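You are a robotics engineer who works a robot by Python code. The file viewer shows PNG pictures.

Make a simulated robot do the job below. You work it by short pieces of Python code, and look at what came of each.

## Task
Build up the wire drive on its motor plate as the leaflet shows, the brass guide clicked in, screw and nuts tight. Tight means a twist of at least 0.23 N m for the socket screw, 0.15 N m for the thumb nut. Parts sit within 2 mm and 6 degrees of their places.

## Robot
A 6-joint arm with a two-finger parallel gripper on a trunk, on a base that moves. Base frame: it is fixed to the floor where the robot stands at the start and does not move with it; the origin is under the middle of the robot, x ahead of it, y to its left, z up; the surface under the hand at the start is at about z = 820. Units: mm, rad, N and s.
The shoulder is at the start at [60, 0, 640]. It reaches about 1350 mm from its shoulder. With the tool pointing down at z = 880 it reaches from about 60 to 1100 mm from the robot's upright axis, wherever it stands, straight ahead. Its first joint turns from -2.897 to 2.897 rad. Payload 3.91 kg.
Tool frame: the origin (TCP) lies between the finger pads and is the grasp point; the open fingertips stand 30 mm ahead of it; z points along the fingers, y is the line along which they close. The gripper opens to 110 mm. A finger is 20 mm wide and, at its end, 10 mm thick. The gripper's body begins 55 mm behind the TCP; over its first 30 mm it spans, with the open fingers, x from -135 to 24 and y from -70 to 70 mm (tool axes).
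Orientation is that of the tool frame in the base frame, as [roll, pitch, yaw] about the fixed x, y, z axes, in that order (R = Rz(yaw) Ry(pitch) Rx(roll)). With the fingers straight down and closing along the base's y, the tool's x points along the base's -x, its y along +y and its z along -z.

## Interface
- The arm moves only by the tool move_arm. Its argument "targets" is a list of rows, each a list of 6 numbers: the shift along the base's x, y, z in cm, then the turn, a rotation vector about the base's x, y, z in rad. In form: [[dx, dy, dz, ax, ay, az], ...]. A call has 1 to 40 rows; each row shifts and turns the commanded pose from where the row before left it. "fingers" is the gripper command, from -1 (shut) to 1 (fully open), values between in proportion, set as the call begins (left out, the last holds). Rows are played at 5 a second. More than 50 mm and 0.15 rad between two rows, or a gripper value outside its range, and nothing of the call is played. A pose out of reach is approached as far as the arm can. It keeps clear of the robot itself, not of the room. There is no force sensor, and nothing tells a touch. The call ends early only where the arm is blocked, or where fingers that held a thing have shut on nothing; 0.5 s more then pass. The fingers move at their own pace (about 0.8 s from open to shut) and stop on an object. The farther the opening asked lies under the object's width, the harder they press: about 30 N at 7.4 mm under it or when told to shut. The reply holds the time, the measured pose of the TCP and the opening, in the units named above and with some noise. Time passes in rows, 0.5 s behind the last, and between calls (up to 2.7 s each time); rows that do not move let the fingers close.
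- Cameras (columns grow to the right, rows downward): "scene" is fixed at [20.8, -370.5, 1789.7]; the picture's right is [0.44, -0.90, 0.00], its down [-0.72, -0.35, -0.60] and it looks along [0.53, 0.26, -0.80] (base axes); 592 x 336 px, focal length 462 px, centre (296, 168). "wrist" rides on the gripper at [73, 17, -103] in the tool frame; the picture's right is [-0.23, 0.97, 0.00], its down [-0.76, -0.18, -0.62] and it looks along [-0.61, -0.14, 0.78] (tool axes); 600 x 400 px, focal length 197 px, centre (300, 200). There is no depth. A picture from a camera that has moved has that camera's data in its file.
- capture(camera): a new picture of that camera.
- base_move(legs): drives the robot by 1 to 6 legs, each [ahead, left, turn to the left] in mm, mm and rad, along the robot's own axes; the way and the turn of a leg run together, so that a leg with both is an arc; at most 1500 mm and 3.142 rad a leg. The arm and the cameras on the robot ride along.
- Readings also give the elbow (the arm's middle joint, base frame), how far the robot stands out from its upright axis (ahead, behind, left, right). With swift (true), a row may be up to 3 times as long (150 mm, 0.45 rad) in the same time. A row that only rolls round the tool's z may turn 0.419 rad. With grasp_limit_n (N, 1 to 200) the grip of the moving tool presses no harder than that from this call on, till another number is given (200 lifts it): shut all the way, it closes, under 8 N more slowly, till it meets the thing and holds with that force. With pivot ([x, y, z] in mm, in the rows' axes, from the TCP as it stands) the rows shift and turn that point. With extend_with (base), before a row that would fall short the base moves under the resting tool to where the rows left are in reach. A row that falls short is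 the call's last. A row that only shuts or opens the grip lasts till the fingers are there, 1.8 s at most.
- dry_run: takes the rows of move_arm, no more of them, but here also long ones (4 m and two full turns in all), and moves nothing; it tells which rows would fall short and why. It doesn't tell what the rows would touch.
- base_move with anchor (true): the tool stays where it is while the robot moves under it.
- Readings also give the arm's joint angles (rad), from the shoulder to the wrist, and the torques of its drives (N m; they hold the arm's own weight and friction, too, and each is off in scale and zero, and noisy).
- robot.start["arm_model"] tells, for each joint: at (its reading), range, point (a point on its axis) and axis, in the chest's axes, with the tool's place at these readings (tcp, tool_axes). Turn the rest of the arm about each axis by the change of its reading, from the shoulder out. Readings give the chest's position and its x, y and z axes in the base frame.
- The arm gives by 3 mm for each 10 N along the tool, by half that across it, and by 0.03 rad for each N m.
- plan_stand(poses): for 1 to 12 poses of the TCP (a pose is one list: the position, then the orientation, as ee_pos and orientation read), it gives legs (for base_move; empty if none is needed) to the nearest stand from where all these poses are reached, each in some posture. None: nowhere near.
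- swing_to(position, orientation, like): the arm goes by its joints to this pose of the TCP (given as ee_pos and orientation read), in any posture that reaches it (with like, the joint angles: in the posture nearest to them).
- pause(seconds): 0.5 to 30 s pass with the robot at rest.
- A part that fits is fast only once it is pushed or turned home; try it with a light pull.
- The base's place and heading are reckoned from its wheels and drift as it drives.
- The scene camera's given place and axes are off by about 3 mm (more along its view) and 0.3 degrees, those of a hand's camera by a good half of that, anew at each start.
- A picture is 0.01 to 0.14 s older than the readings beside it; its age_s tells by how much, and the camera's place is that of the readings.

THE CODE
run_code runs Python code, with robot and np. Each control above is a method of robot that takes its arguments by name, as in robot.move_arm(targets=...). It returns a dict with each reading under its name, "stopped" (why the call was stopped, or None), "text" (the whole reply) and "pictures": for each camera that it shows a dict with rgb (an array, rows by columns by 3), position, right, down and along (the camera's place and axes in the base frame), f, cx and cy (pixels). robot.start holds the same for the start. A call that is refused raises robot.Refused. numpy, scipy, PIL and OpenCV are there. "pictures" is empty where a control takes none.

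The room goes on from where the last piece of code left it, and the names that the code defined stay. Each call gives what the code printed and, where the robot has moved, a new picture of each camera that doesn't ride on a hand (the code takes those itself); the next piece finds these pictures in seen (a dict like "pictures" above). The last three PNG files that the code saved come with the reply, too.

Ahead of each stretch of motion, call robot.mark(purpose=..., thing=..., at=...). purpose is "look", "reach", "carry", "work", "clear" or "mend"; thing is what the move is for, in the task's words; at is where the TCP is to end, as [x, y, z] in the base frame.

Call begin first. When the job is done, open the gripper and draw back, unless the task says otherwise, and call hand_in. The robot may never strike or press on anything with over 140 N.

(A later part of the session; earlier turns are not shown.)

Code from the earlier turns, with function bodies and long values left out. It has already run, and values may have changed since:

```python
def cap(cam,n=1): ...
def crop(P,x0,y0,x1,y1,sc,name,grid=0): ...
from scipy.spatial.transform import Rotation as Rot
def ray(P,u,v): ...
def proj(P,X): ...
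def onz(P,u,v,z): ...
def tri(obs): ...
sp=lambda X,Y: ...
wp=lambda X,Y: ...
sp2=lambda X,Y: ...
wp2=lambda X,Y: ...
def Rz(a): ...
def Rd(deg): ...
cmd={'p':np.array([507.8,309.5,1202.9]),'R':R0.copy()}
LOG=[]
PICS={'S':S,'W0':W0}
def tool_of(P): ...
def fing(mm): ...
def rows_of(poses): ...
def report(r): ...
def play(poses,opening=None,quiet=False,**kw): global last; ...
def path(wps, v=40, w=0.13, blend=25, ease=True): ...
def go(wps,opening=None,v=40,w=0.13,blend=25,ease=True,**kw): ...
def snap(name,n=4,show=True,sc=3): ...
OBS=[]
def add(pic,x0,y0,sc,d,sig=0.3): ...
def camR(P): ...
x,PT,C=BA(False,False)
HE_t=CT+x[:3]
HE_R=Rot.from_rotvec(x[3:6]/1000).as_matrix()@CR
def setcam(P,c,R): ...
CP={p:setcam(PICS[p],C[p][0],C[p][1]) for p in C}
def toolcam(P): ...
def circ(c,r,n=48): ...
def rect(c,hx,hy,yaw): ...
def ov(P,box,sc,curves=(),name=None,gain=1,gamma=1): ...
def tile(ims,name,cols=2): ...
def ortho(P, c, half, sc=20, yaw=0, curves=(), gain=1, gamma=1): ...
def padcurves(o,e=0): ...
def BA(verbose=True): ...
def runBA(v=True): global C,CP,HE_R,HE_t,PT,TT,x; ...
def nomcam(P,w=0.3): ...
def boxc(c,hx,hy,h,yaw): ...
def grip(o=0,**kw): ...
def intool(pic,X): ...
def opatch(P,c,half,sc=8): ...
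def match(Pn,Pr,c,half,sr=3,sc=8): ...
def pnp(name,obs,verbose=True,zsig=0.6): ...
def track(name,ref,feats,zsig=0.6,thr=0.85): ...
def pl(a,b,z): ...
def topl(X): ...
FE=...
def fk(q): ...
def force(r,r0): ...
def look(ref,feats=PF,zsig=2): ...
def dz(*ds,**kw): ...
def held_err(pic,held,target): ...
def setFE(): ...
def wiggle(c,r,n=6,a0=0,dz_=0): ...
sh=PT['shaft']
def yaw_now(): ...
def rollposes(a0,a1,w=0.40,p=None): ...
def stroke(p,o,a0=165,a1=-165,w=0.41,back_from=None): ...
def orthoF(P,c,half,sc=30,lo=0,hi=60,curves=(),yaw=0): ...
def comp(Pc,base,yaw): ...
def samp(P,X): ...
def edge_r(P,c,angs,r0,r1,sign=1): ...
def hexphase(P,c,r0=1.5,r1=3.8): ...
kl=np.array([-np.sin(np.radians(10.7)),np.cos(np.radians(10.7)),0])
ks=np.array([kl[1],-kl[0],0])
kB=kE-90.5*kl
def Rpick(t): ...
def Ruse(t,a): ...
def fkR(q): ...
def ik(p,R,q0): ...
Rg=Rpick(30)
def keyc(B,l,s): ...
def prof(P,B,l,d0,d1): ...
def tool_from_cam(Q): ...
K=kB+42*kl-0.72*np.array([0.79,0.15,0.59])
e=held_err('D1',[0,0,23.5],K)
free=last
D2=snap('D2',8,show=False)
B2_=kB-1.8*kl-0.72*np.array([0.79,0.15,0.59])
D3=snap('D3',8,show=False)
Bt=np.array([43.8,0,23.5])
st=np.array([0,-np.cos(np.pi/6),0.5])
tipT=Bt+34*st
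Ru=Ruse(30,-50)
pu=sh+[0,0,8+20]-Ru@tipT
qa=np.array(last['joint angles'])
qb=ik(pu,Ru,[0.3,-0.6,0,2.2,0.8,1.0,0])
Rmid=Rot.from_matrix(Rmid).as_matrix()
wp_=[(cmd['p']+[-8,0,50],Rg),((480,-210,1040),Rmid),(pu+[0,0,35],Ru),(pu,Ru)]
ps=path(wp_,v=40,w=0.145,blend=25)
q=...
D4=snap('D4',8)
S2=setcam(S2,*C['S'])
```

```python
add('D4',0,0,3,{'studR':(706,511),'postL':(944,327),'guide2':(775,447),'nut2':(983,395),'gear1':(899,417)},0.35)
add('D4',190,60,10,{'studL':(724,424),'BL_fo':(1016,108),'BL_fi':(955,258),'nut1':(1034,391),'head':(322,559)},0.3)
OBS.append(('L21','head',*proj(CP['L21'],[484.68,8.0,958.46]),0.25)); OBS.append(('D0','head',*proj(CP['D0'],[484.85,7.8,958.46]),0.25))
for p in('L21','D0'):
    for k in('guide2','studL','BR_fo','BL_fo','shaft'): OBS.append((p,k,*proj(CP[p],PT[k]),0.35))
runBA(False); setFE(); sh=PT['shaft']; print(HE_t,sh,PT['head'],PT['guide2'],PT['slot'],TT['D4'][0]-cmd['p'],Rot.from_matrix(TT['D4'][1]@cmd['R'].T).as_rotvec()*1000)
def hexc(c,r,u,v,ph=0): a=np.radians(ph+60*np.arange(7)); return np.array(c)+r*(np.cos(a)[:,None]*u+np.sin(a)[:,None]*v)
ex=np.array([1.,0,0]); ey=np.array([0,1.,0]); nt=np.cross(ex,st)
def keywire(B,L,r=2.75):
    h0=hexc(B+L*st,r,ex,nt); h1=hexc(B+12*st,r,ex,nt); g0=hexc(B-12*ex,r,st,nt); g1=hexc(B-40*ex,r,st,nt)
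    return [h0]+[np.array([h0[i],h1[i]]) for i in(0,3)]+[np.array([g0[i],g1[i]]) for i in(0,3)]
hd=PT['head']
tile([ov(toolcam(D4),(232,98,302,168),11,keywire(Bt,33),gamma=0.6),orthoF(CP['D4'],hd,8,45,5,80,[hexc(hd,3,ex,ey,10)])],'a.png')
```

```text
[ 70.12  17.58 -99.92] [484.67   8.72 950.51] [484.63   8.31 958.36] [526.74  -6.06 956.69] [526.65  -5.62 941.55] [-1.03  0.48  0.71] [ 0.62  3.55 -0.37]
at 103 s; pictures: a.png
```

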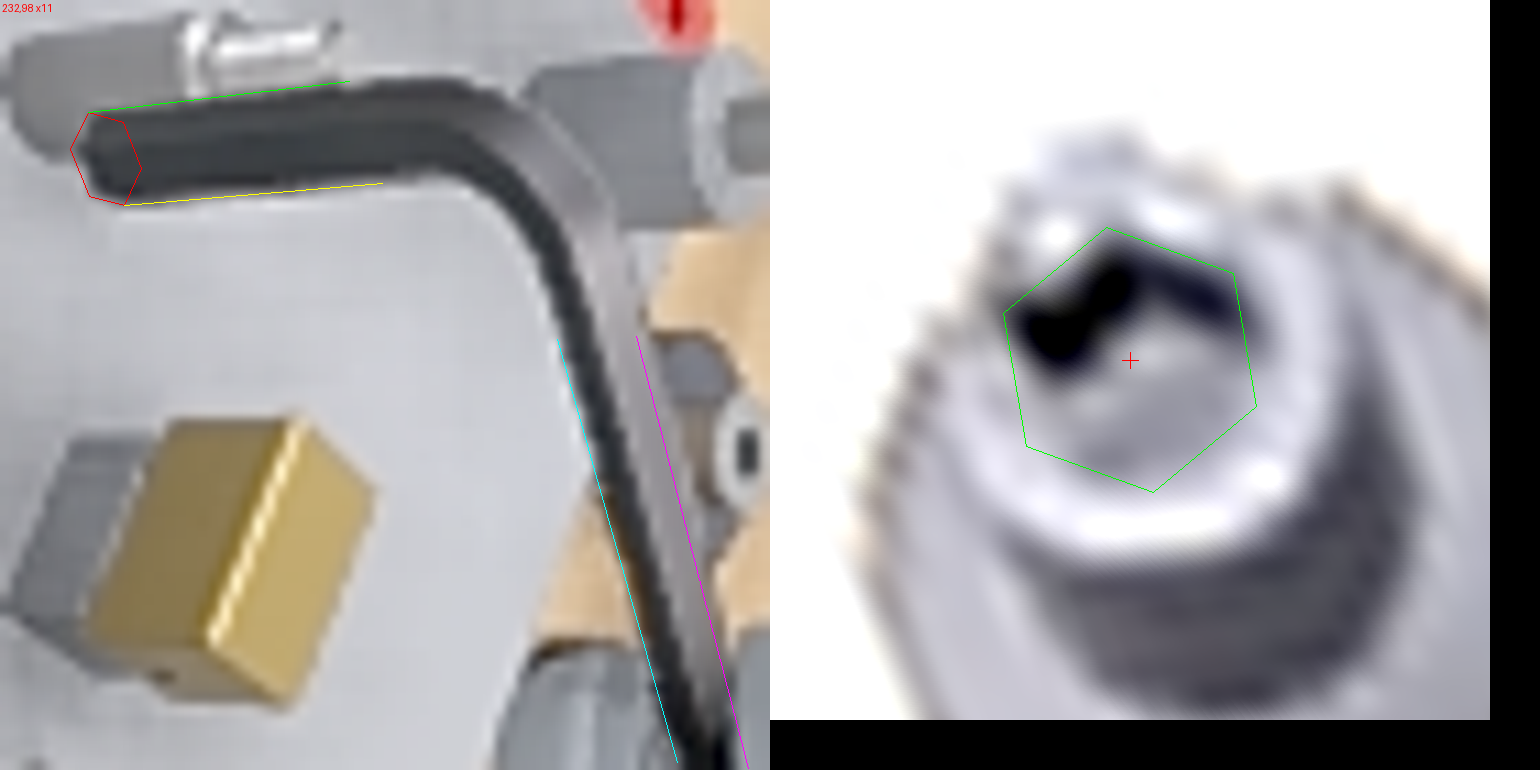

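```python
tipT=Bt+32.9*st; LA=-52
dcal=TT['D4'][0]+TT['D4'][1]@tipT-(cmd['p']+cmd['R']@tipT); print(dcal)
tipc=hd-dcal+[0,0,2.5]
def kpose(tip,a): R=Ruse(30,a); return (np.array(tip)-R@tipT,R)
go([kpose(tipc,LA)],v=8); free=last
FE['head']=(sh+[0,0,2],8); FE['pinN']=(pl(-23.8-15,0,938),5); FE['pinR']=(pl(-23.8,-15,938),5); FE['pinL']=(pl(-23.8,15,938),5); FE['guide2']=(PT['guide2']-[0,0,3],12); FE['studR2']=(PT['studR']-[0,0,12],7)
PF3=['head','pinN','pinR','pinL','guide2','studR2','BL','nozL','nozR','pNR','BR','postL']
n=look('D4',PF3,0.6); print(held_err(n,tipT,hd))
def showkey(n,name='a.png'):
    p,R=TT[n]; ov(CP[n],(205,85,305,165),11,[c@R.T+p for c in keywire(Bt,32.9)]+[hexc(hd,3,ex,ey,8)],name,gamma=0.5)
showkey(n)
```

```text
[-1.17  0.51  0.78]
t 103.8 cmd [ 496.73  -39.25 1004.73] ee-cmd [0.07 0.55 0.27] drot(mrad) [ 2.23 10.13  2.  ] open 4.2 stop None
   q [0.463, -0.44, 0.0, 2.253, 1.098, 1.073, 0.007] tau [0.35, 0.03, 0.55, -18.02, 1.2, -0.25, 0.02]
L22 seen-cmd [-0.54 -0.42  1.3   1.2   6.6   3.44] res [ 0.5  0.4 -0.5 -0.7 -0.3 -1.4 -1.8 -0.2 -2.1  0.7  0.4 -0.8  2.  -0.2  0.5  0.2  0.  -0.1  1.1  1.6 -0.2  0.5]
   head:0.95 pinN:0.97 pinR:0.94 pinL:0.96 guide2:0.99 studR2:0.95 BL:0.88 nozL:0.98 nozR:0.98 pNR:0.97 BR:0.00 postL:0.87
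[-0.17  0.92 -3.15]
at 104 s; pictures: scene, a.png
```

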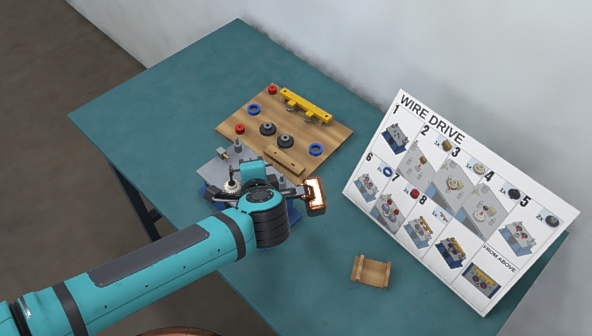

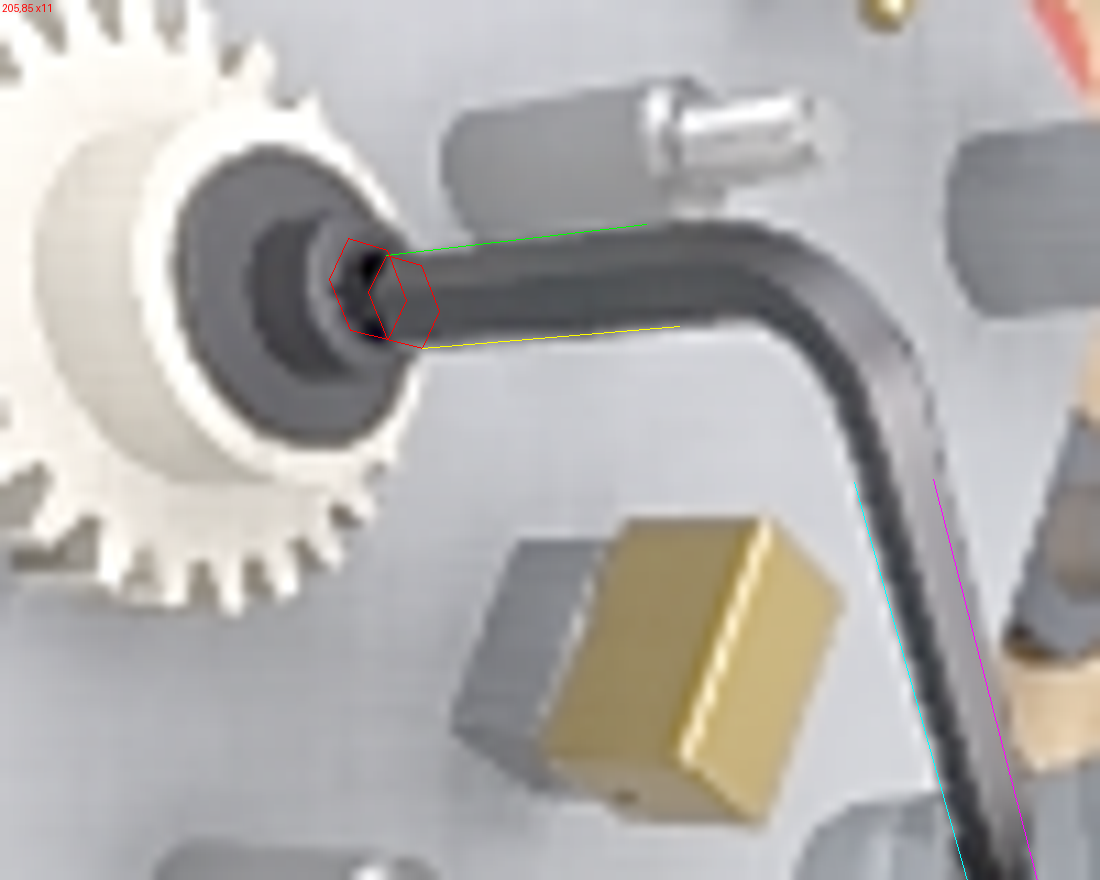

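```python
tipc=tipc+[-0.13,0.7,-2.8]; play([kpose(tipc+[0,0,1.2],LA),kpose(tipc,LA)]); print('F',force(last,free))
n=look('L22',PF3,1); print(held_err(n,tipT,hd))
p,R=TT[n]; tile([ov(CP[n],(220,92,260,132),19,cv,gamma=0.45) for cv in([],[c@R.T+p for c in keywire(Bt,32.9)]+[hexc(hd,3,ex,ey,8)])],'a.png')
```

```text
t 104.8 cmd [ 496.6   -38.55 1001.93] ee-cmd [ 0.4   1.05 -0.33] drot(mrad) [3.46 8.56 2.  ] open 4.2 stop None
   q [0.463, -0.44, 0.0, 2.26, 1.101, 1.07, 0.002] tau [0.81, -0.44, 0.88, -17.67, 1.19, -0.2, -0.12]
F [ 0.56  0.12 -0.02]
L23 seen-cmd [-0.88 -0.74  0.84  2.22  6.98  4.26] res [ 0.3 -0.6  0.2  0.5 -0.5  0.5  0.2 -0.7 -0.1 -0.3 -0.2 -0.2  0.2 -0.2 -0.1  0.1  0.1 -0.5  0.9  0.  -1.   9.2 -0.2 -0.8]
   head:0.98 pinN:0.97 pinR:0.96 pinL:0.98 guide2:0.95 studR2:0.96 BL:0.98 nozL:0.99 nozR:0.99 pNR:0.99 BR:0.95 postL:0.98
[0.35 0.5  0.06]
at 105 s; pictures: scene, a.png
```

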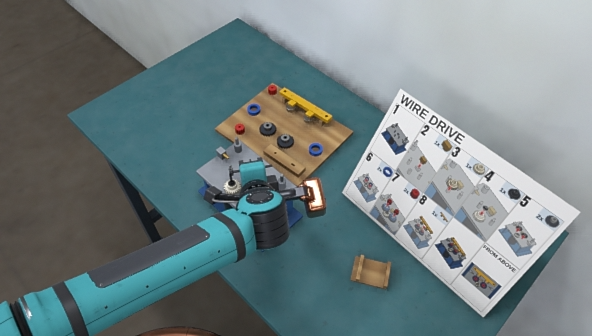

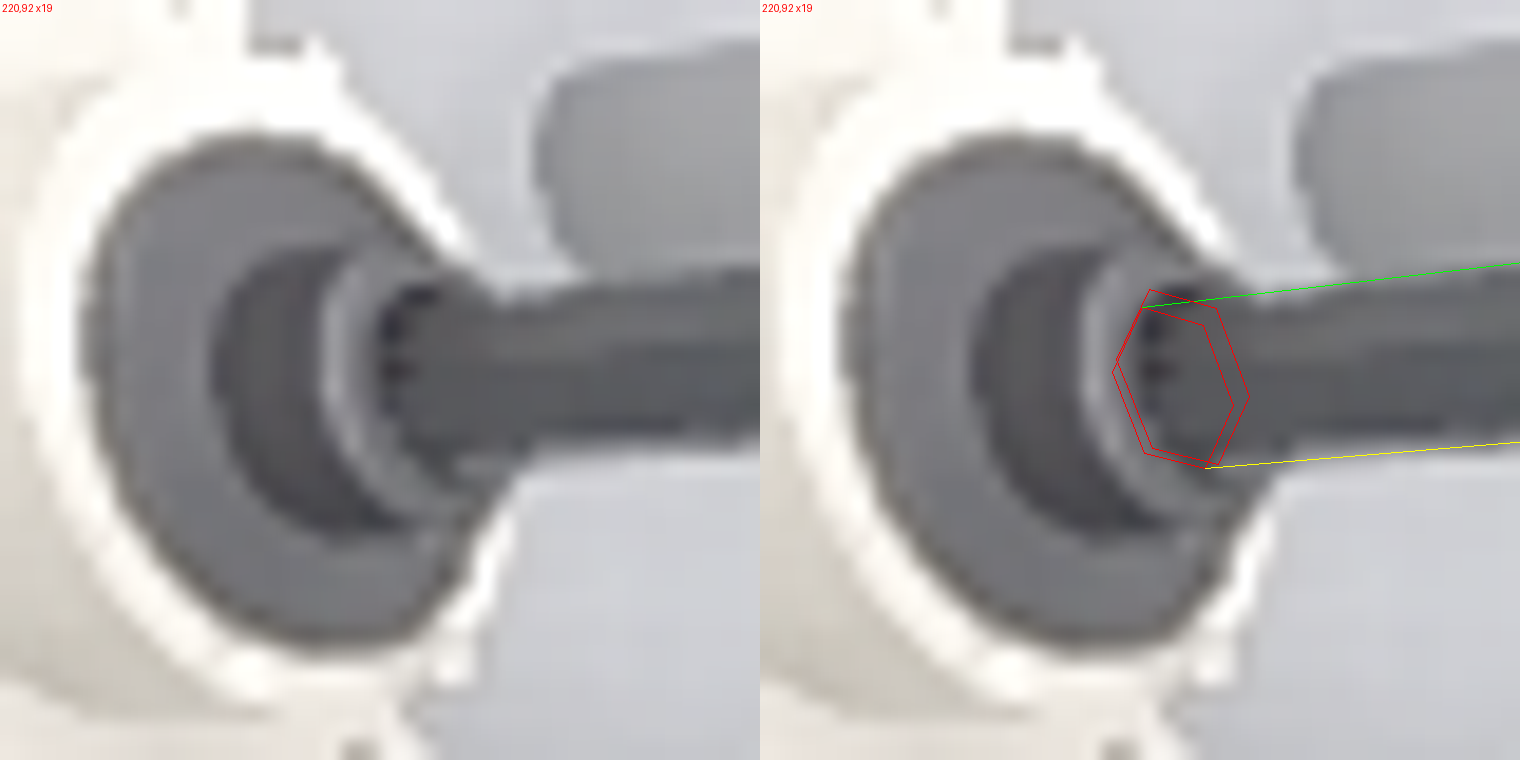

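```python
PF3=['head','pinN','pinR','pinL','guide2','studR2','BL','nozL','nozR','pNR','postL']
def keyview(n,name='a.png'):
    p,R=TT[n]; tile([ov(CP[n],(220,92,260,132),19,[],gamma=0.45),ov(CP[n],(222,92,298,168),10,[c@R.T+p for c in keywire(Bt,32.9)],gamma=0.5)],name)
robot.mark(purpose='work',thing='socket screw',at=[497,-38,999])
tipc=tipc+[0.15,0.45,-1.6]; play([kpose(tipc+[0,0,1.3],LA),kpose(tipc,LA)]); print('F',force(last,free))
n=look('L23',PF3,2); print(held_err(n,tipT,hd)); keyview(n)
```

```text
t 105.4 cmd [ 496.75  -38.1  1000.33] ee-cmd [0.55 1.   0.77] drot(mrad) [5.04 9.79 2.  ] open 4.2 stop None
   q [0.461, -0.44, 0.0, 2.26, 1.103, 1.07, 0.002] tau [-0.03, 0.87, 0.88, -15.53, 0.4, 0.22, -0.21]
F [ 2.94 -0.35  3.43]
L24 seen-cmd [-0.8  -0.72  2.08  2.89  7.1   4.35] res [-0.   0.  -0.2 -0.1 -0.2 -0.6 -0.7  0.2  0.1 -0.1  0.2 -0.   0.1  0.1  0.  -0.3  0.1  0.   0.4  0.5  0.4  0.2]
   head:0.99 pinN:0.98 pinR:0.98 pinL:0.99 guide2:0.98 studR2:0.96 BL:0.99 nozL:0.99 nozR:1.00 pNR:1.00 postL:0.98
[0.13 0.   0.39]
at 105 s; pictures: scene, a.png
```

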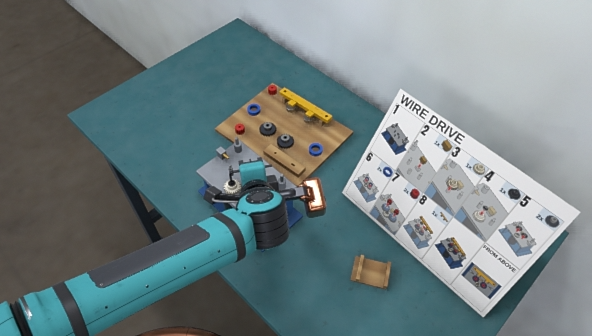

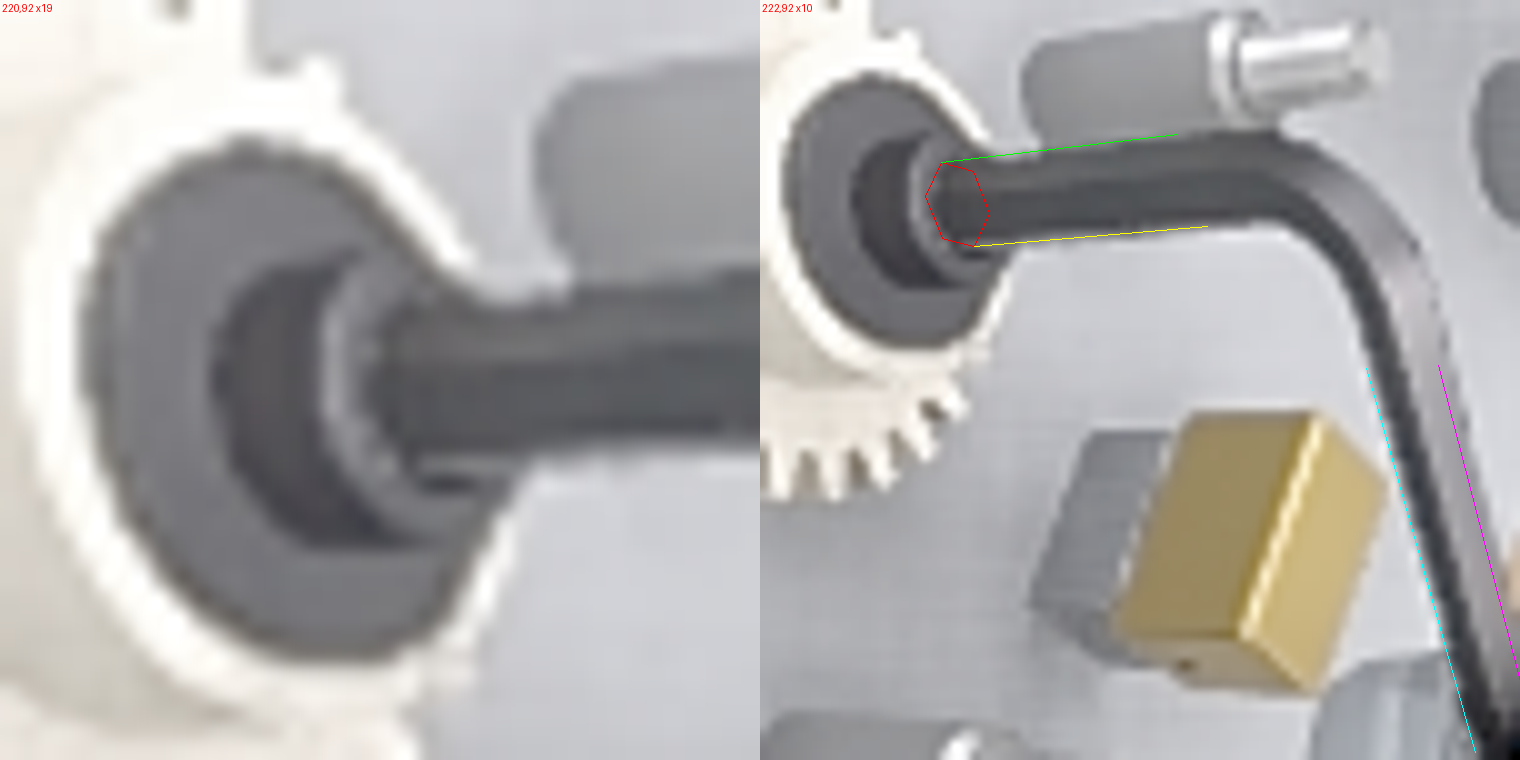

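```python
N=12
ps=[kpose(tipc+[0.55*np.cos(3.8+2*np.pi*i/6),0.55*np.sin(3.8+2*np.pi*i/6),0],LA+3*np.sin(2*np.pi*i/N)) for i in range(N)]+[kpose(tipc,LA)]
play(ps); print('F',force(last,free))
n=look('L23',PF3,2); print(held_err(n,tipT,hd)); keyview(n)
```

```text
t 108.4 cmd [ 496.75  -38.1  1000.33] ee-cmd [ 0.15  1.1  -0.93] drot(mrad) [ 0.94  5.3  -4.01] open 4.2 stop None
   q [0.459, -0.443, 0.0, 2.265, 1.103, 1.058, 0.0] tau [0.9, -1.77, 0.57, -18.69, 2.07, 0.1, 0.1]
F [-0.74 -2.51 -2.7 ]
L25 seen-cmd [-0.53 -0.7   0.02  0.85  5.47 -3.53] res [ 0.2  0.4 -0.2 -0.3 -0.2 -0.6 -0.6 -0.5 -0.   0.3  0.3 -0.6  0.2  0.2  0.4 -0.3 -0.7  1.3  0.8  0.3 -0.3  0. ]
   head:0.99 pinN:0.99 pinR:0.97 pinL:0.99 guide2:0.92 studR2:0.95 BL:0.98 nozL:0.98 nozR:0.98 pNR:0.99 postL:0.96
[-0.58 -0.01  2.56]
at 108 s; pictures: scene, a.png
```

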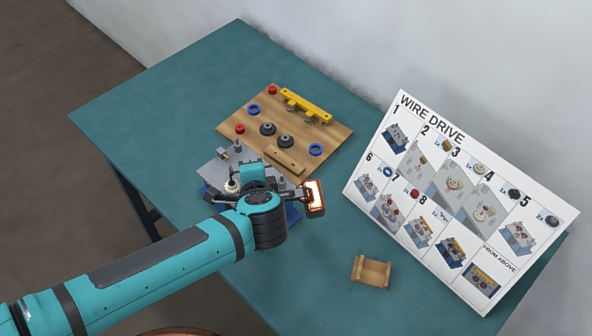

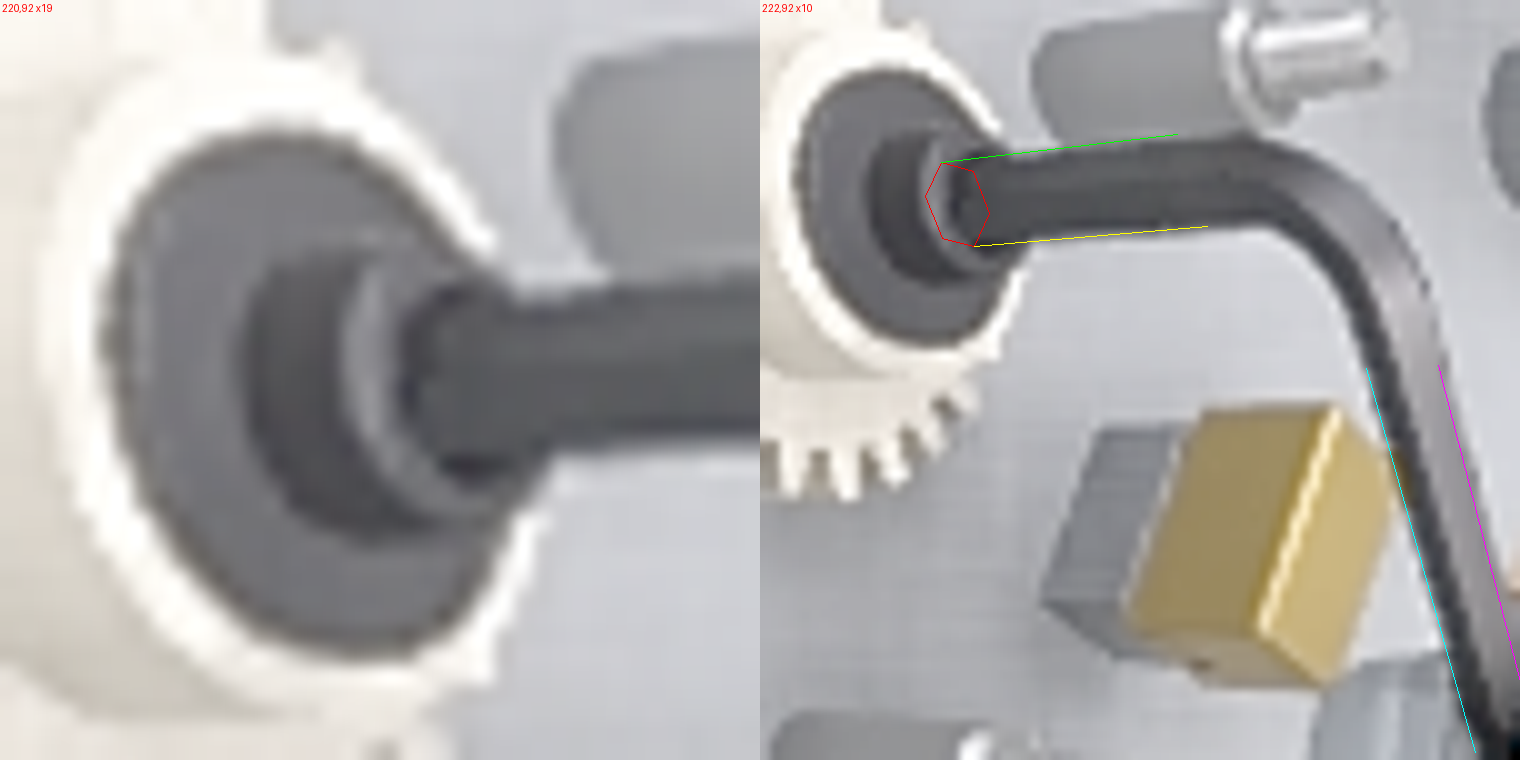

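```python
tipc=tipc+[0,-0.1,-2.4]; play([kpose(tipc+[0,0,1.1],LA),kpose(tipc,LA)]); print('F',force(last,free))
n=look('L25',PF3,2); print(held_err(n,tipT,hd)); keyview(n)
```

```text
t 109.0 cmd [496.75 -38.2  997.93] ee-cmd [0.05 0.4  0.57] drot(mrad) [ 2.61  1.53 -8.02] open 4.2 stop None
   q [0.459, -0.443, 0.0, 2.269, 1.11, 1.054, -0.003] tau [0.12, 0.39, 0.65, -15.44, 0.51, 0.37, -0.11]
F [ 3.41 -0.87  3.  ]
L26 seen-cmd [-0.77 -0.79  1.99  2.17  1.43 -6.72] res [-0.   0.  -0.  -0.1  0.2  0.3 -0.2 -0.4  0.2 -0.5  0.1 -0.2 -0.1 -0.5 -0.1 -0.2 -0.8  1.2  0.4 -0.   0.   0.7]
   head:0.99 pinN:0.98 pinR:0.98 pinL:0.99 guide2:0.98 studR2:0.96 BL:0.99 nozL:0.99 nozR:0.98 pNR:1.00 postL:0.98
[-0.67  0.08  2.97]
at 109 s; pictures: scene, a.png
```

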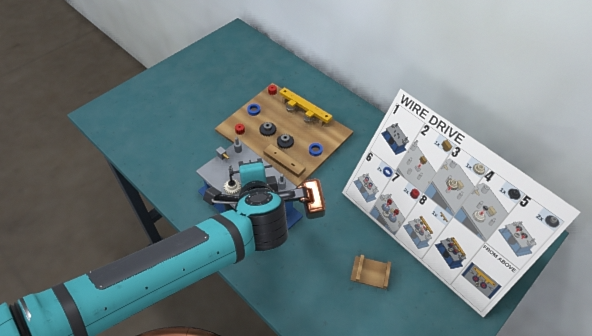

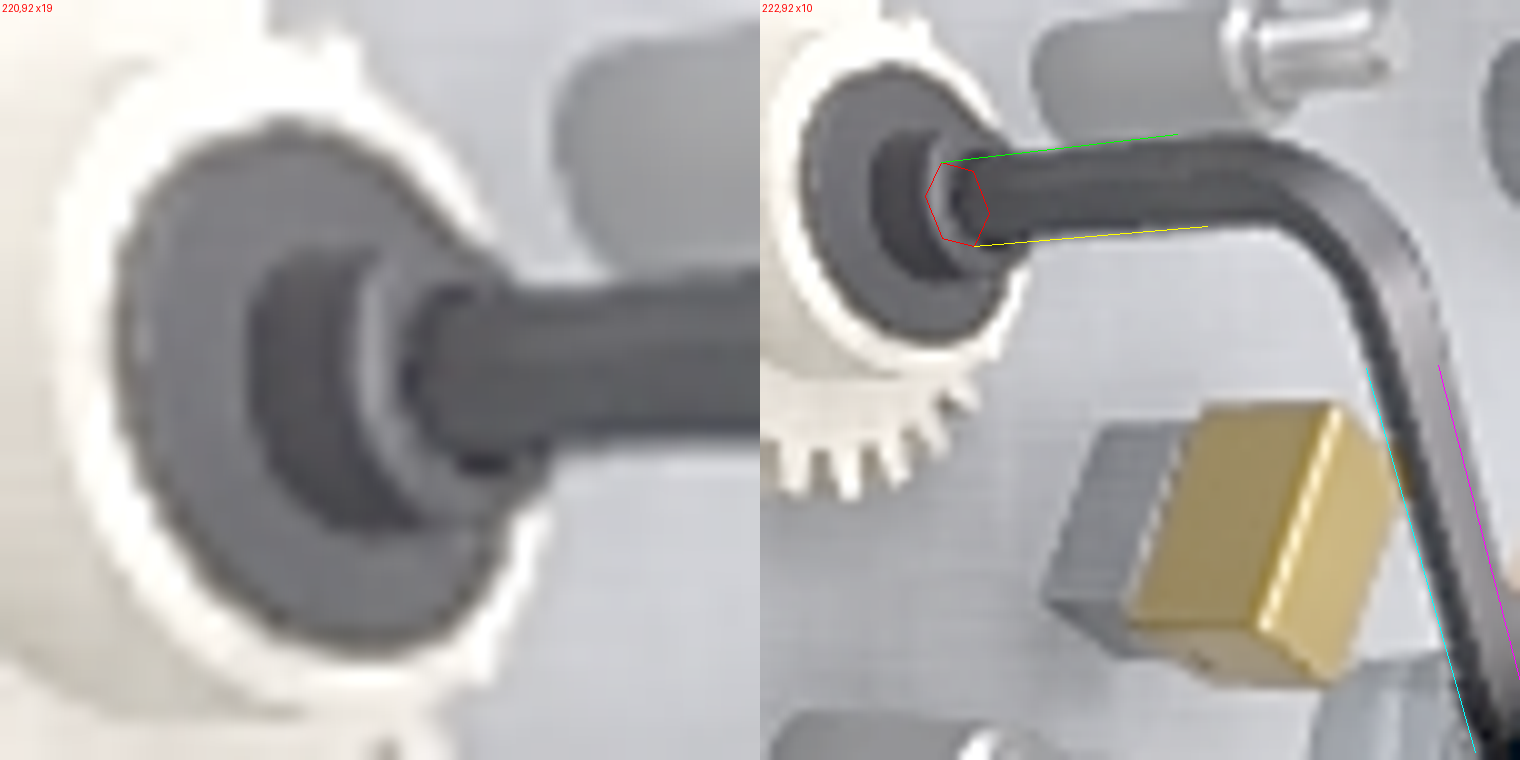

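```python
def wrench(r,r0,at):
    pts,ax=fk(r['joint angles']); tip=pts[7]+at
    J=np.array([np.r_[np.cross(ax[i],tip-pts[i])/1000,ax[i]] for i in(0,1,3,4,5,6)]); dt=(np.array(r['joint torques'])-grav(r['joint angles']))-(np.array(r0['joint torques'])-grav(r0['joint angles']) if r0 else 0)
    return np.linalg.solve(J,-dt[[0,1,3,4,5,6]])
def gfeat(q):
    pts,ax=fk(q); R=fkR(q)[1]; g=np.array([0,0,1.]); F=np.zeros((7,5+7))
    vec=[(1,pts[3]-pts[1]),(3,pts[5]-pts[3]),(3,np.cross(ax[3],pts[5]-pts[3])),(5,R[:,2]*1000),(6,R[:,0]*1000)]
    for k,(j,v) in enumerate(vec):
        for i in range(j+1): F[i,k]=ax[i]@np.cross(v/1000,g)
    F[:,5:]=np.eye(7); return F
FL=[l[2] for l in LOG if np.abs(np.array(l[2]['ee_pos'])-l[0])[2]<2.5 and (l[0][2]>994 or l[0][2]<950)][:-3]+[robot.start]
wt=1/np.array([.4,.5,1,.25,.12,.08,.06])
GP=np.linalg.lstsq(np.vstack([gfeat(r['joint angles'])*wt[:,None] for r in FL]),np.concatenate([np.array(r['joint torques'])*wt for r in FL]),rcond=None)[0]
def grav(q): return gfeat(q)@GP
print(GP,np.std([np.array(r['joint torques'])-grav(r['joint angles']) for r in FL],0))
def keystate(n):
    p,R=TT[n]; dr_=Rot.from_matrix(R@cmd['R'].T).as_rotvec()*1000
    print(f'>> LA {LA} lag z mrad {dr_[2]:.1f} tool dp',cmd['R'].T@(p-cmd['p']),'tip err',held_err(n,tipT,hd),'wrench',wrench(last,None,cmd['R']@tipT),'tau-g',np.array(last['joint torques'])-grav(last['joint angles']))
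keystate(n)
def kturn(d,dzz=0):
    global LA,n,tipc
    k=max(2,int(np.ceil(abs(d)/1.5))); play([kpose(tipc+[0,0,dzz*(i+1)/k],LA-d*(i+1)/k) for i in range(k)],quiet=True); LA-=d; tipc=tipc+[0,0,dzz]
    n=look(n,PF3,2); keystate(n)
kturn(3,0.4); kturn(3); keyview(n)
```

```text
[70.7  39.98  0.42  2.09 -0.17  0.83  7.2   0.72  4.74 -0.19 -0.08  0.12] [0.4  0.49 0.22 0.34 0.11 0.08 0.06]
>> LA -52 lag z mrad -6.7 tool dp [-0.15  1.18 -1.94] tip err [-0.67  0.08  2.97] wrench [ 1.46 -1.4   3.03  0.11 -0.21 -0.08] tau-g [-0.69  0.66 -0.07  2.38 -0.8   0.52 -0.07]
L27 seen-cmd [-0.18 -0.19  1.66  1.18 -2.75  1.31] res [-0.3  0.5  0.3  0.5 -0.2 -1.3 -0.6 -4.1  0.1 -1.4 -0.1 -0.6  0.2  0.8 -0.1  0.5 -1.2  1.4  1.4  1.5  0.3 -0.2]
   head:0.98 pinN:0.96 pinR:0.97 pinL:0.98 guide2:0.93 studR2:0.95 BL:0.97 nozL:0.98 nozR:0.98 pNR:0.98 postL:0.97
>> LA -55 lag z mrad 1.3 tool dp [-0.05  1.31 -1.05] tip err [-1.06 -0.39  2.99] wrench [ 2.83 -1.02  2.92 -0.26 -0.4  -0.21] tau-g [-0.67  0.63  0.49  2.93 -0.72  1.02  0.21]
L28 seen-cmd [-0.31 -0.    2.08 -4.59 -1.25 -1.46] res [-0.1  0.7 -0.4 -0.2  0.5 -0.6 -0.2 -4.7 -0.  -0.8 -0.2 -0.9  0.1  0.9 -0.4  0.4 -0.7  0.1  1.3  3.2  0.1  0.5]
   head:0.99 pinN:0.97 pinR:0.98 pinL:0.98 guide2:0.86 studR2:0.93 BL:0.95 nozL:0.98 nozR:0.97 pNR:0.96 postL:0.97
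>> LA -58 lag z mrad -1.5 tool dp [ 0.16  1.67 -1.27] tip err [-1.   -0.34  2.83] wrench [ 3.82  1.91  3.47 -0.96  0.32 -0.89] tau-g [-0.12  0.6  -0.43  2.85 -0.41  1.31 -0.09]
at 111 s; pictures: scene, a.png
```

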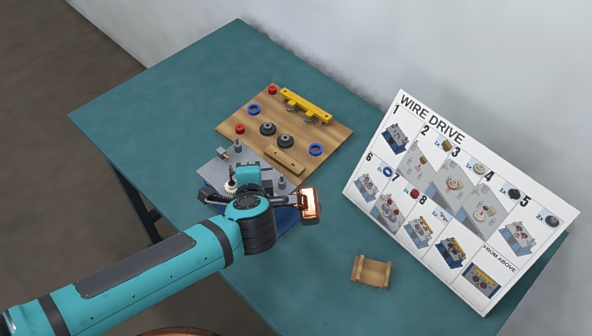

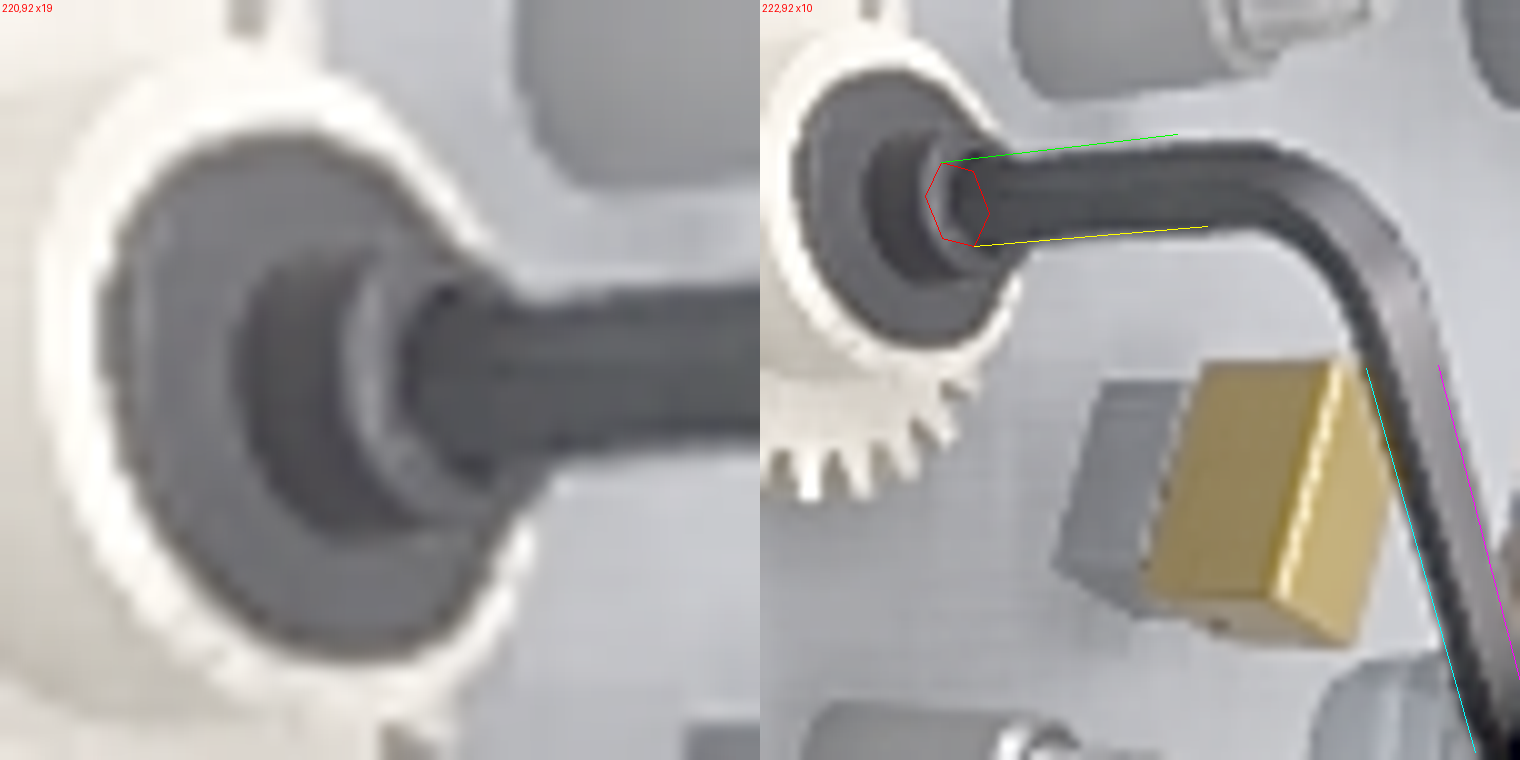

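```python
PF3=['head','pinN','pinL','guide2','studR2','BL','nozL','nozR','postL']
kturn(5,0.4); kturn(5); keyview(n)
```

```text
L29 seen-cmd [ 0.05  0.17  1.42 -1.62 -4.87 -1.4 ] res [ 0.2  0.4  0.2  0.4 -1.3 -7.4  0.6 -0.4 -0.3  0.9 -0.7  0.3  1.2  1.2  0.2 -0.4]
   head:0.96 pinN:0.97 pinL:0.94 guide2:0.79 studR2:0.94 BL:0.92 nozL:0.98 nozR:0.94 postL:0.95
>> LA -63 lag z mrad -1.4 tool dp [ 0.13  1.29 -0.61] tip err [-1.52 -0.63  2.94] wrench [ 4.33 -1.33  1.77 -0.11 -0.64  0.27] tau-g [-0.34 -0.11  0.22  2.76 -0.65  0.99  0.43]
L30 seen-cmd [ 0.49  0.4   1.21 -6.19 -4.33 -2.03] res [ 0.9  1.3  0.1  0.5 -1.6 -6.3  1.4 -0.2 -0.5 -0.2 -0.2  0.7]
   head:0.97 pinN:0.96 pinL:0.93 guide2:0.00 studR2:0.92 BL:0.00 nozL:0.98 nozR:0.61 postL:0.91
>> LA -68 lag z mrad -2.0 tool dp [ 0.19  1.35 -0.08] tip err [-1.97 -0.65  3.35] wrench [ 6.72  0.95  0.77 -0.25 -1.08 -0.03] tau-g [ 0.31 -0.46  0.29  2.86 -0.91  1.42  0.41]
at 113 s; pictures: scene, a.png
```

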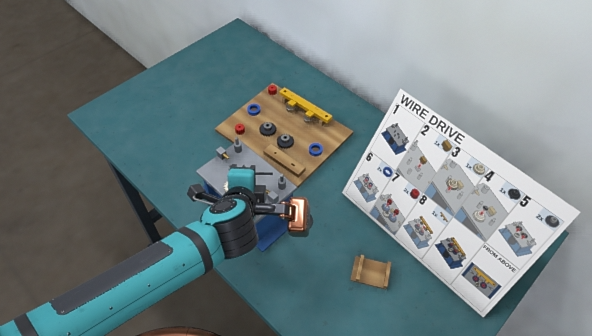

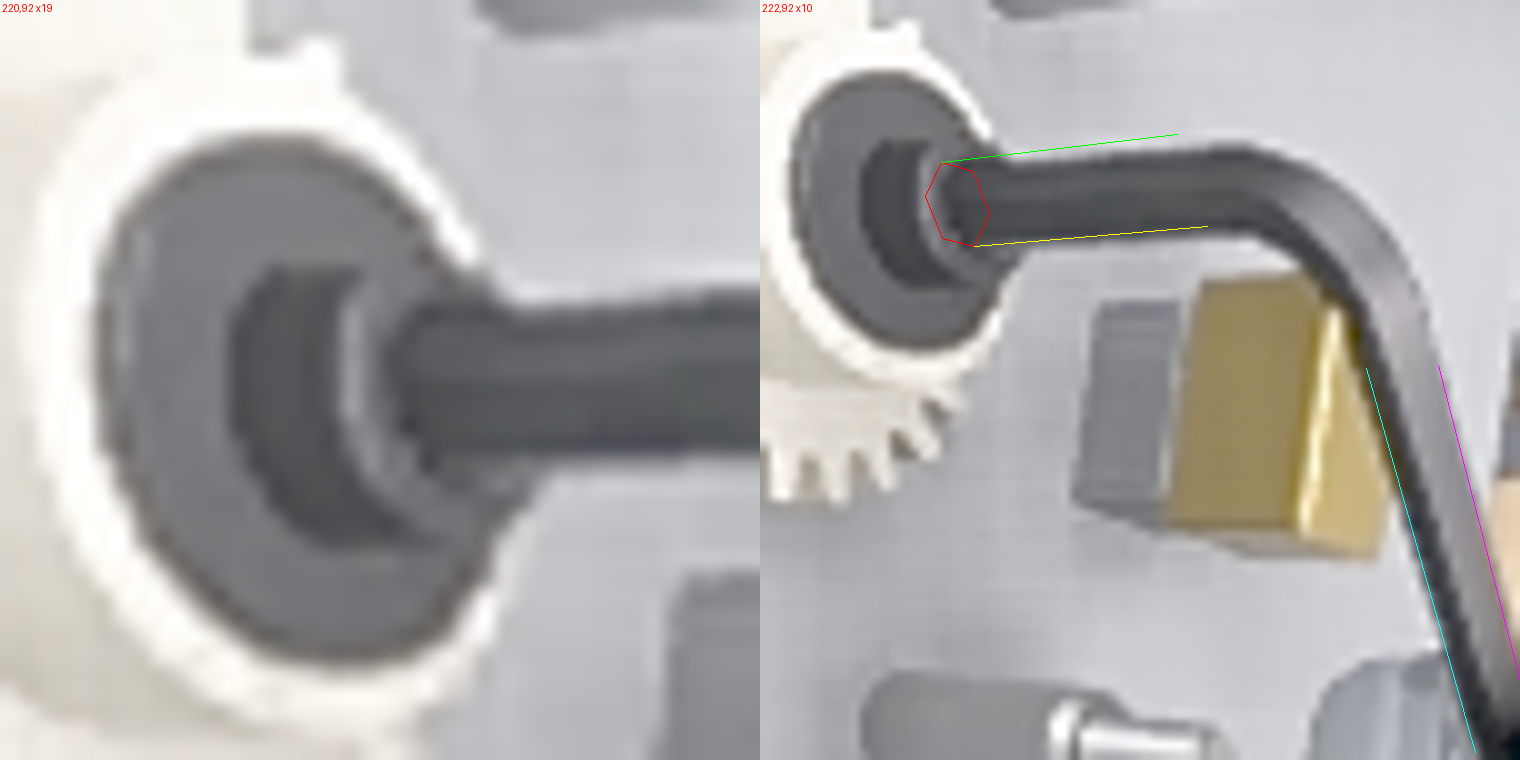

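```python
def keyw(l):
    p,R,r=l; pts,ax=fk(r['joint angles']); g=pts[7]+R@[0,0,23.5]; idx=[0,1,3,4,5,6]
    J=np.array([np.r_[R.T@np.cross(ax[i],g-pts[i])/1000,R.T@ax[i]] for i in idx]); dt=-(np.array(r['joint torques'])-grav(r['joint angles']))[idx]
    s=np.array([.5,.6,.4,.13,.1,.07]); pr=np.array([20,20,20,.15,.3,.5])
    A=np.vstack([J/s[:,None],np.diag(1/pr)]); w=np.linalg.lstsq(A,np.r_[dt/s,np.zeros(6)],rcond=None)[0]; Cv=np.linalg.inv(A.T@A)
    up=R.T@[0,0,1.]; a=np.r_[np.cross(up,np.array([-43.8,0,0]))/1000,up]
    print('F',w[:3],'M',w[3:],'T %.2f +- %.2f'%(a@w,np.sqrt(a@Cv@a)),'force part %.2f'%(a[:3]@w[:3]),'res',(J@w-dt)/s,'ee',R.T@(np.array(r['ee_pos'])-p),R.T@Rot.from_matrix(Rot.from_euler('xyz',r['orientation']).as_matrix()@R.T).as_rotvec()*1000)
for l in LOG[-9:]: keyw(l)
tile([ov(toolcam(PICS[k]),(222,92,312,182),8,keywire(Bt,32.9),gamma=0.5) for k in('L26','L30')],'a.png')
S2=setcam(cap('scene',10),*C['S'])
ov(S2,(210,150,290,205),14,[np.array([Bt-[90,0,0],Bt,tipT])@cmd['R'].T+cmd['p']],'b.png')
```

```text
F [ 0.32 -0.21 -0.84] M [-0.1   0.   -0.03] T -0.02 +- 0.19 force part -0.04 res [-0.68  0.08 -0.66 -0.73 -0.05  0.33] ee [0.39 0.43 0.21] [6.61 5.73 5.92]
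F [-0.02  0.39  0.02] M [-0.01  0.04  0.08] T 0.00 +- 0.19 force part 0.01 res [-0.11 -0.11  0.01 -0.05 -0.06  0.01] ee [0.58 0.19 1.  ] [4.61 5.73 5.93]
F [-1.3   3.32 -1.9 ] M [-0.09 -0.08  0.19] T -0.16 +- 0.19 force part 0.00 res [-0.49  0.27 -0.68 -0.66  0.05  0.22] ee [0.45 1.19 0.53] [4.61 6.73 7.66]
F [-1.3  -2.16  1.14] M [ 0.14  0.04 -0.16] T 0.11 +- 0.19 force part -0.00 res [ 0.88 -0.22  0.97  1.03  0.02 -0.4 ] ee [ 0.78 -0.41  1.16] [ 3.6  -1.47  5.48]
F [-2.11  3.3  -0.95] M [-0.05 -0.04  0.08] T -0.04 +- 0.20 force part 0.04 res [-0.29  0.15 -0.4  -0.4   0.03  0.14] ee [ 0.29  0.64 -0.04] [-0.41 -5.45  6.61]
F [-3.34  3.89  0.14] M [-0.05 -0.22 -0.19] T -0.00 +- 0.20 force part 0.09 res [ 0.06  0.61 -0.58 -0.38  0.27  0.18] ee [1.22 1.72 1.44] [-5.4  -1.44  0.83]
F [-3.12  3.6   0.45] M [ 0.1  -0.48  0.06] T -0.35 +- 0.20 force part 0.10 res [ 1.8   1.03  0.29  1.03  0.7  -0.58] ee [-0.1   1.39  0.66] [-3.39 -4.36 -0.95]
F [-3.2   4.51  2.59] M [-0.12 -0.1  -0.39] T 0.30 +- 0.20 force part 0.20 res [-0.49  0.48 -0.92 -1.01  0.17  0.56] ee [1.07 0.14 1.11] [-8.39 -3.75 -2.46]
F [-2.81  6.23  6.  ] M [-0.21 -0.36 -0.34] T 0.22 +- 0.21 force part 0.36 res [-0.09  1.36 -1.79 -1.75  0.7   0.87] ee [0.01 0.67 2.03] [-6.39 -7.   -8.66]
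at 113 s; pictures: a.png, b.png
```

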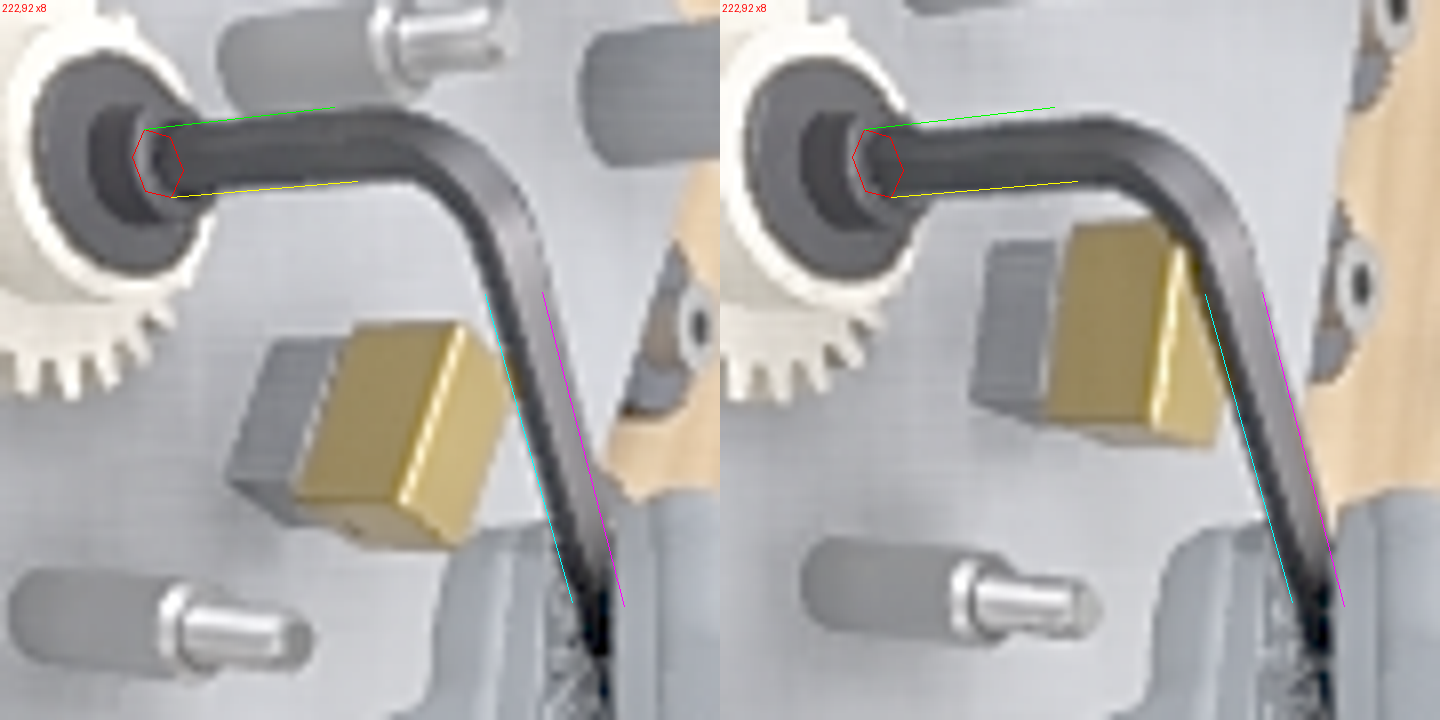

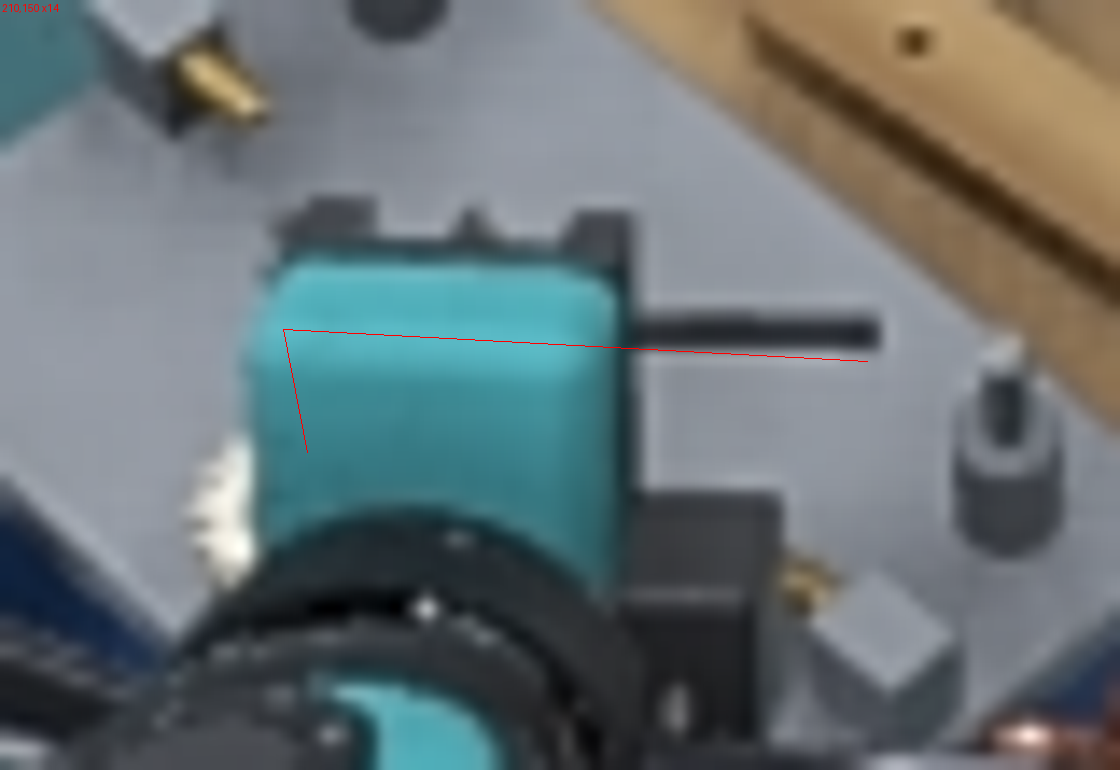

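```python
robot.mark(purpose='clear',thing='socket screw',at=[485,-39,1025])
hv=np.array([np.sin(np.radians(LA)),-np.cos(np.radians(LA)),0])
t1=tipc-1.1*hv
play([kpose(t1+[0,0,0.5],LA+1.5),kpose(t1+[0,0,2],LA+2.5),kpose(t1+[0,0,5],LA+2.5),kpose(t1+[0,0,12],LA+2.5),kpose(t1+[0,0,22],LA+2.5)]); keyw(LOG[-1])
n=look('D4',PF3,1)
p,R=tool_from_cam(CP[n])
tile([ov(CP[n],(200,85,310,185),8,[c@R.T+p for c in keywire(Bt,32.9)],gamma=0.6),orthoF(CP[n],hd,8,45,5,80,[hexc(hd,3,ex,ey,8)])],'a.png')
S2=setcam(cap('scene',10),*C['S'])
ov(S2,(205,145,285,200),12,[np.array([Bt-[92.3,0,0],Bt,tipT])@R.T+p],'b.png')
```

```text
t 114.5 cmd [ 486.49  -39.04 1020.73] ee-cmd [-1.49  4.54 -8.93] drot(mrad) [-17.06  20.33   7.51] open 8.5 stop None
   q [0.389, -0.529, 0.0, 2.286, 0.995, 0.838, 0.253] tau [3.22, -3.59, 0.73, -33.64, 7.09, -3.57, 0.66]
F [  5.47 -26.03  -0.19] M [ 0.76 -0.04 -0.91] T -0.15 +- 0.20 force part -0.58 res [ 5.19 -2.3   5.58  7.1  -0.52 -3.13] ee [ 4.75 -7.47  4.93] [25.58  2.95 -9.9 ]
track failed need at least one array to concatenate
at 115 s; pictures: scene, a.png, b.png
```

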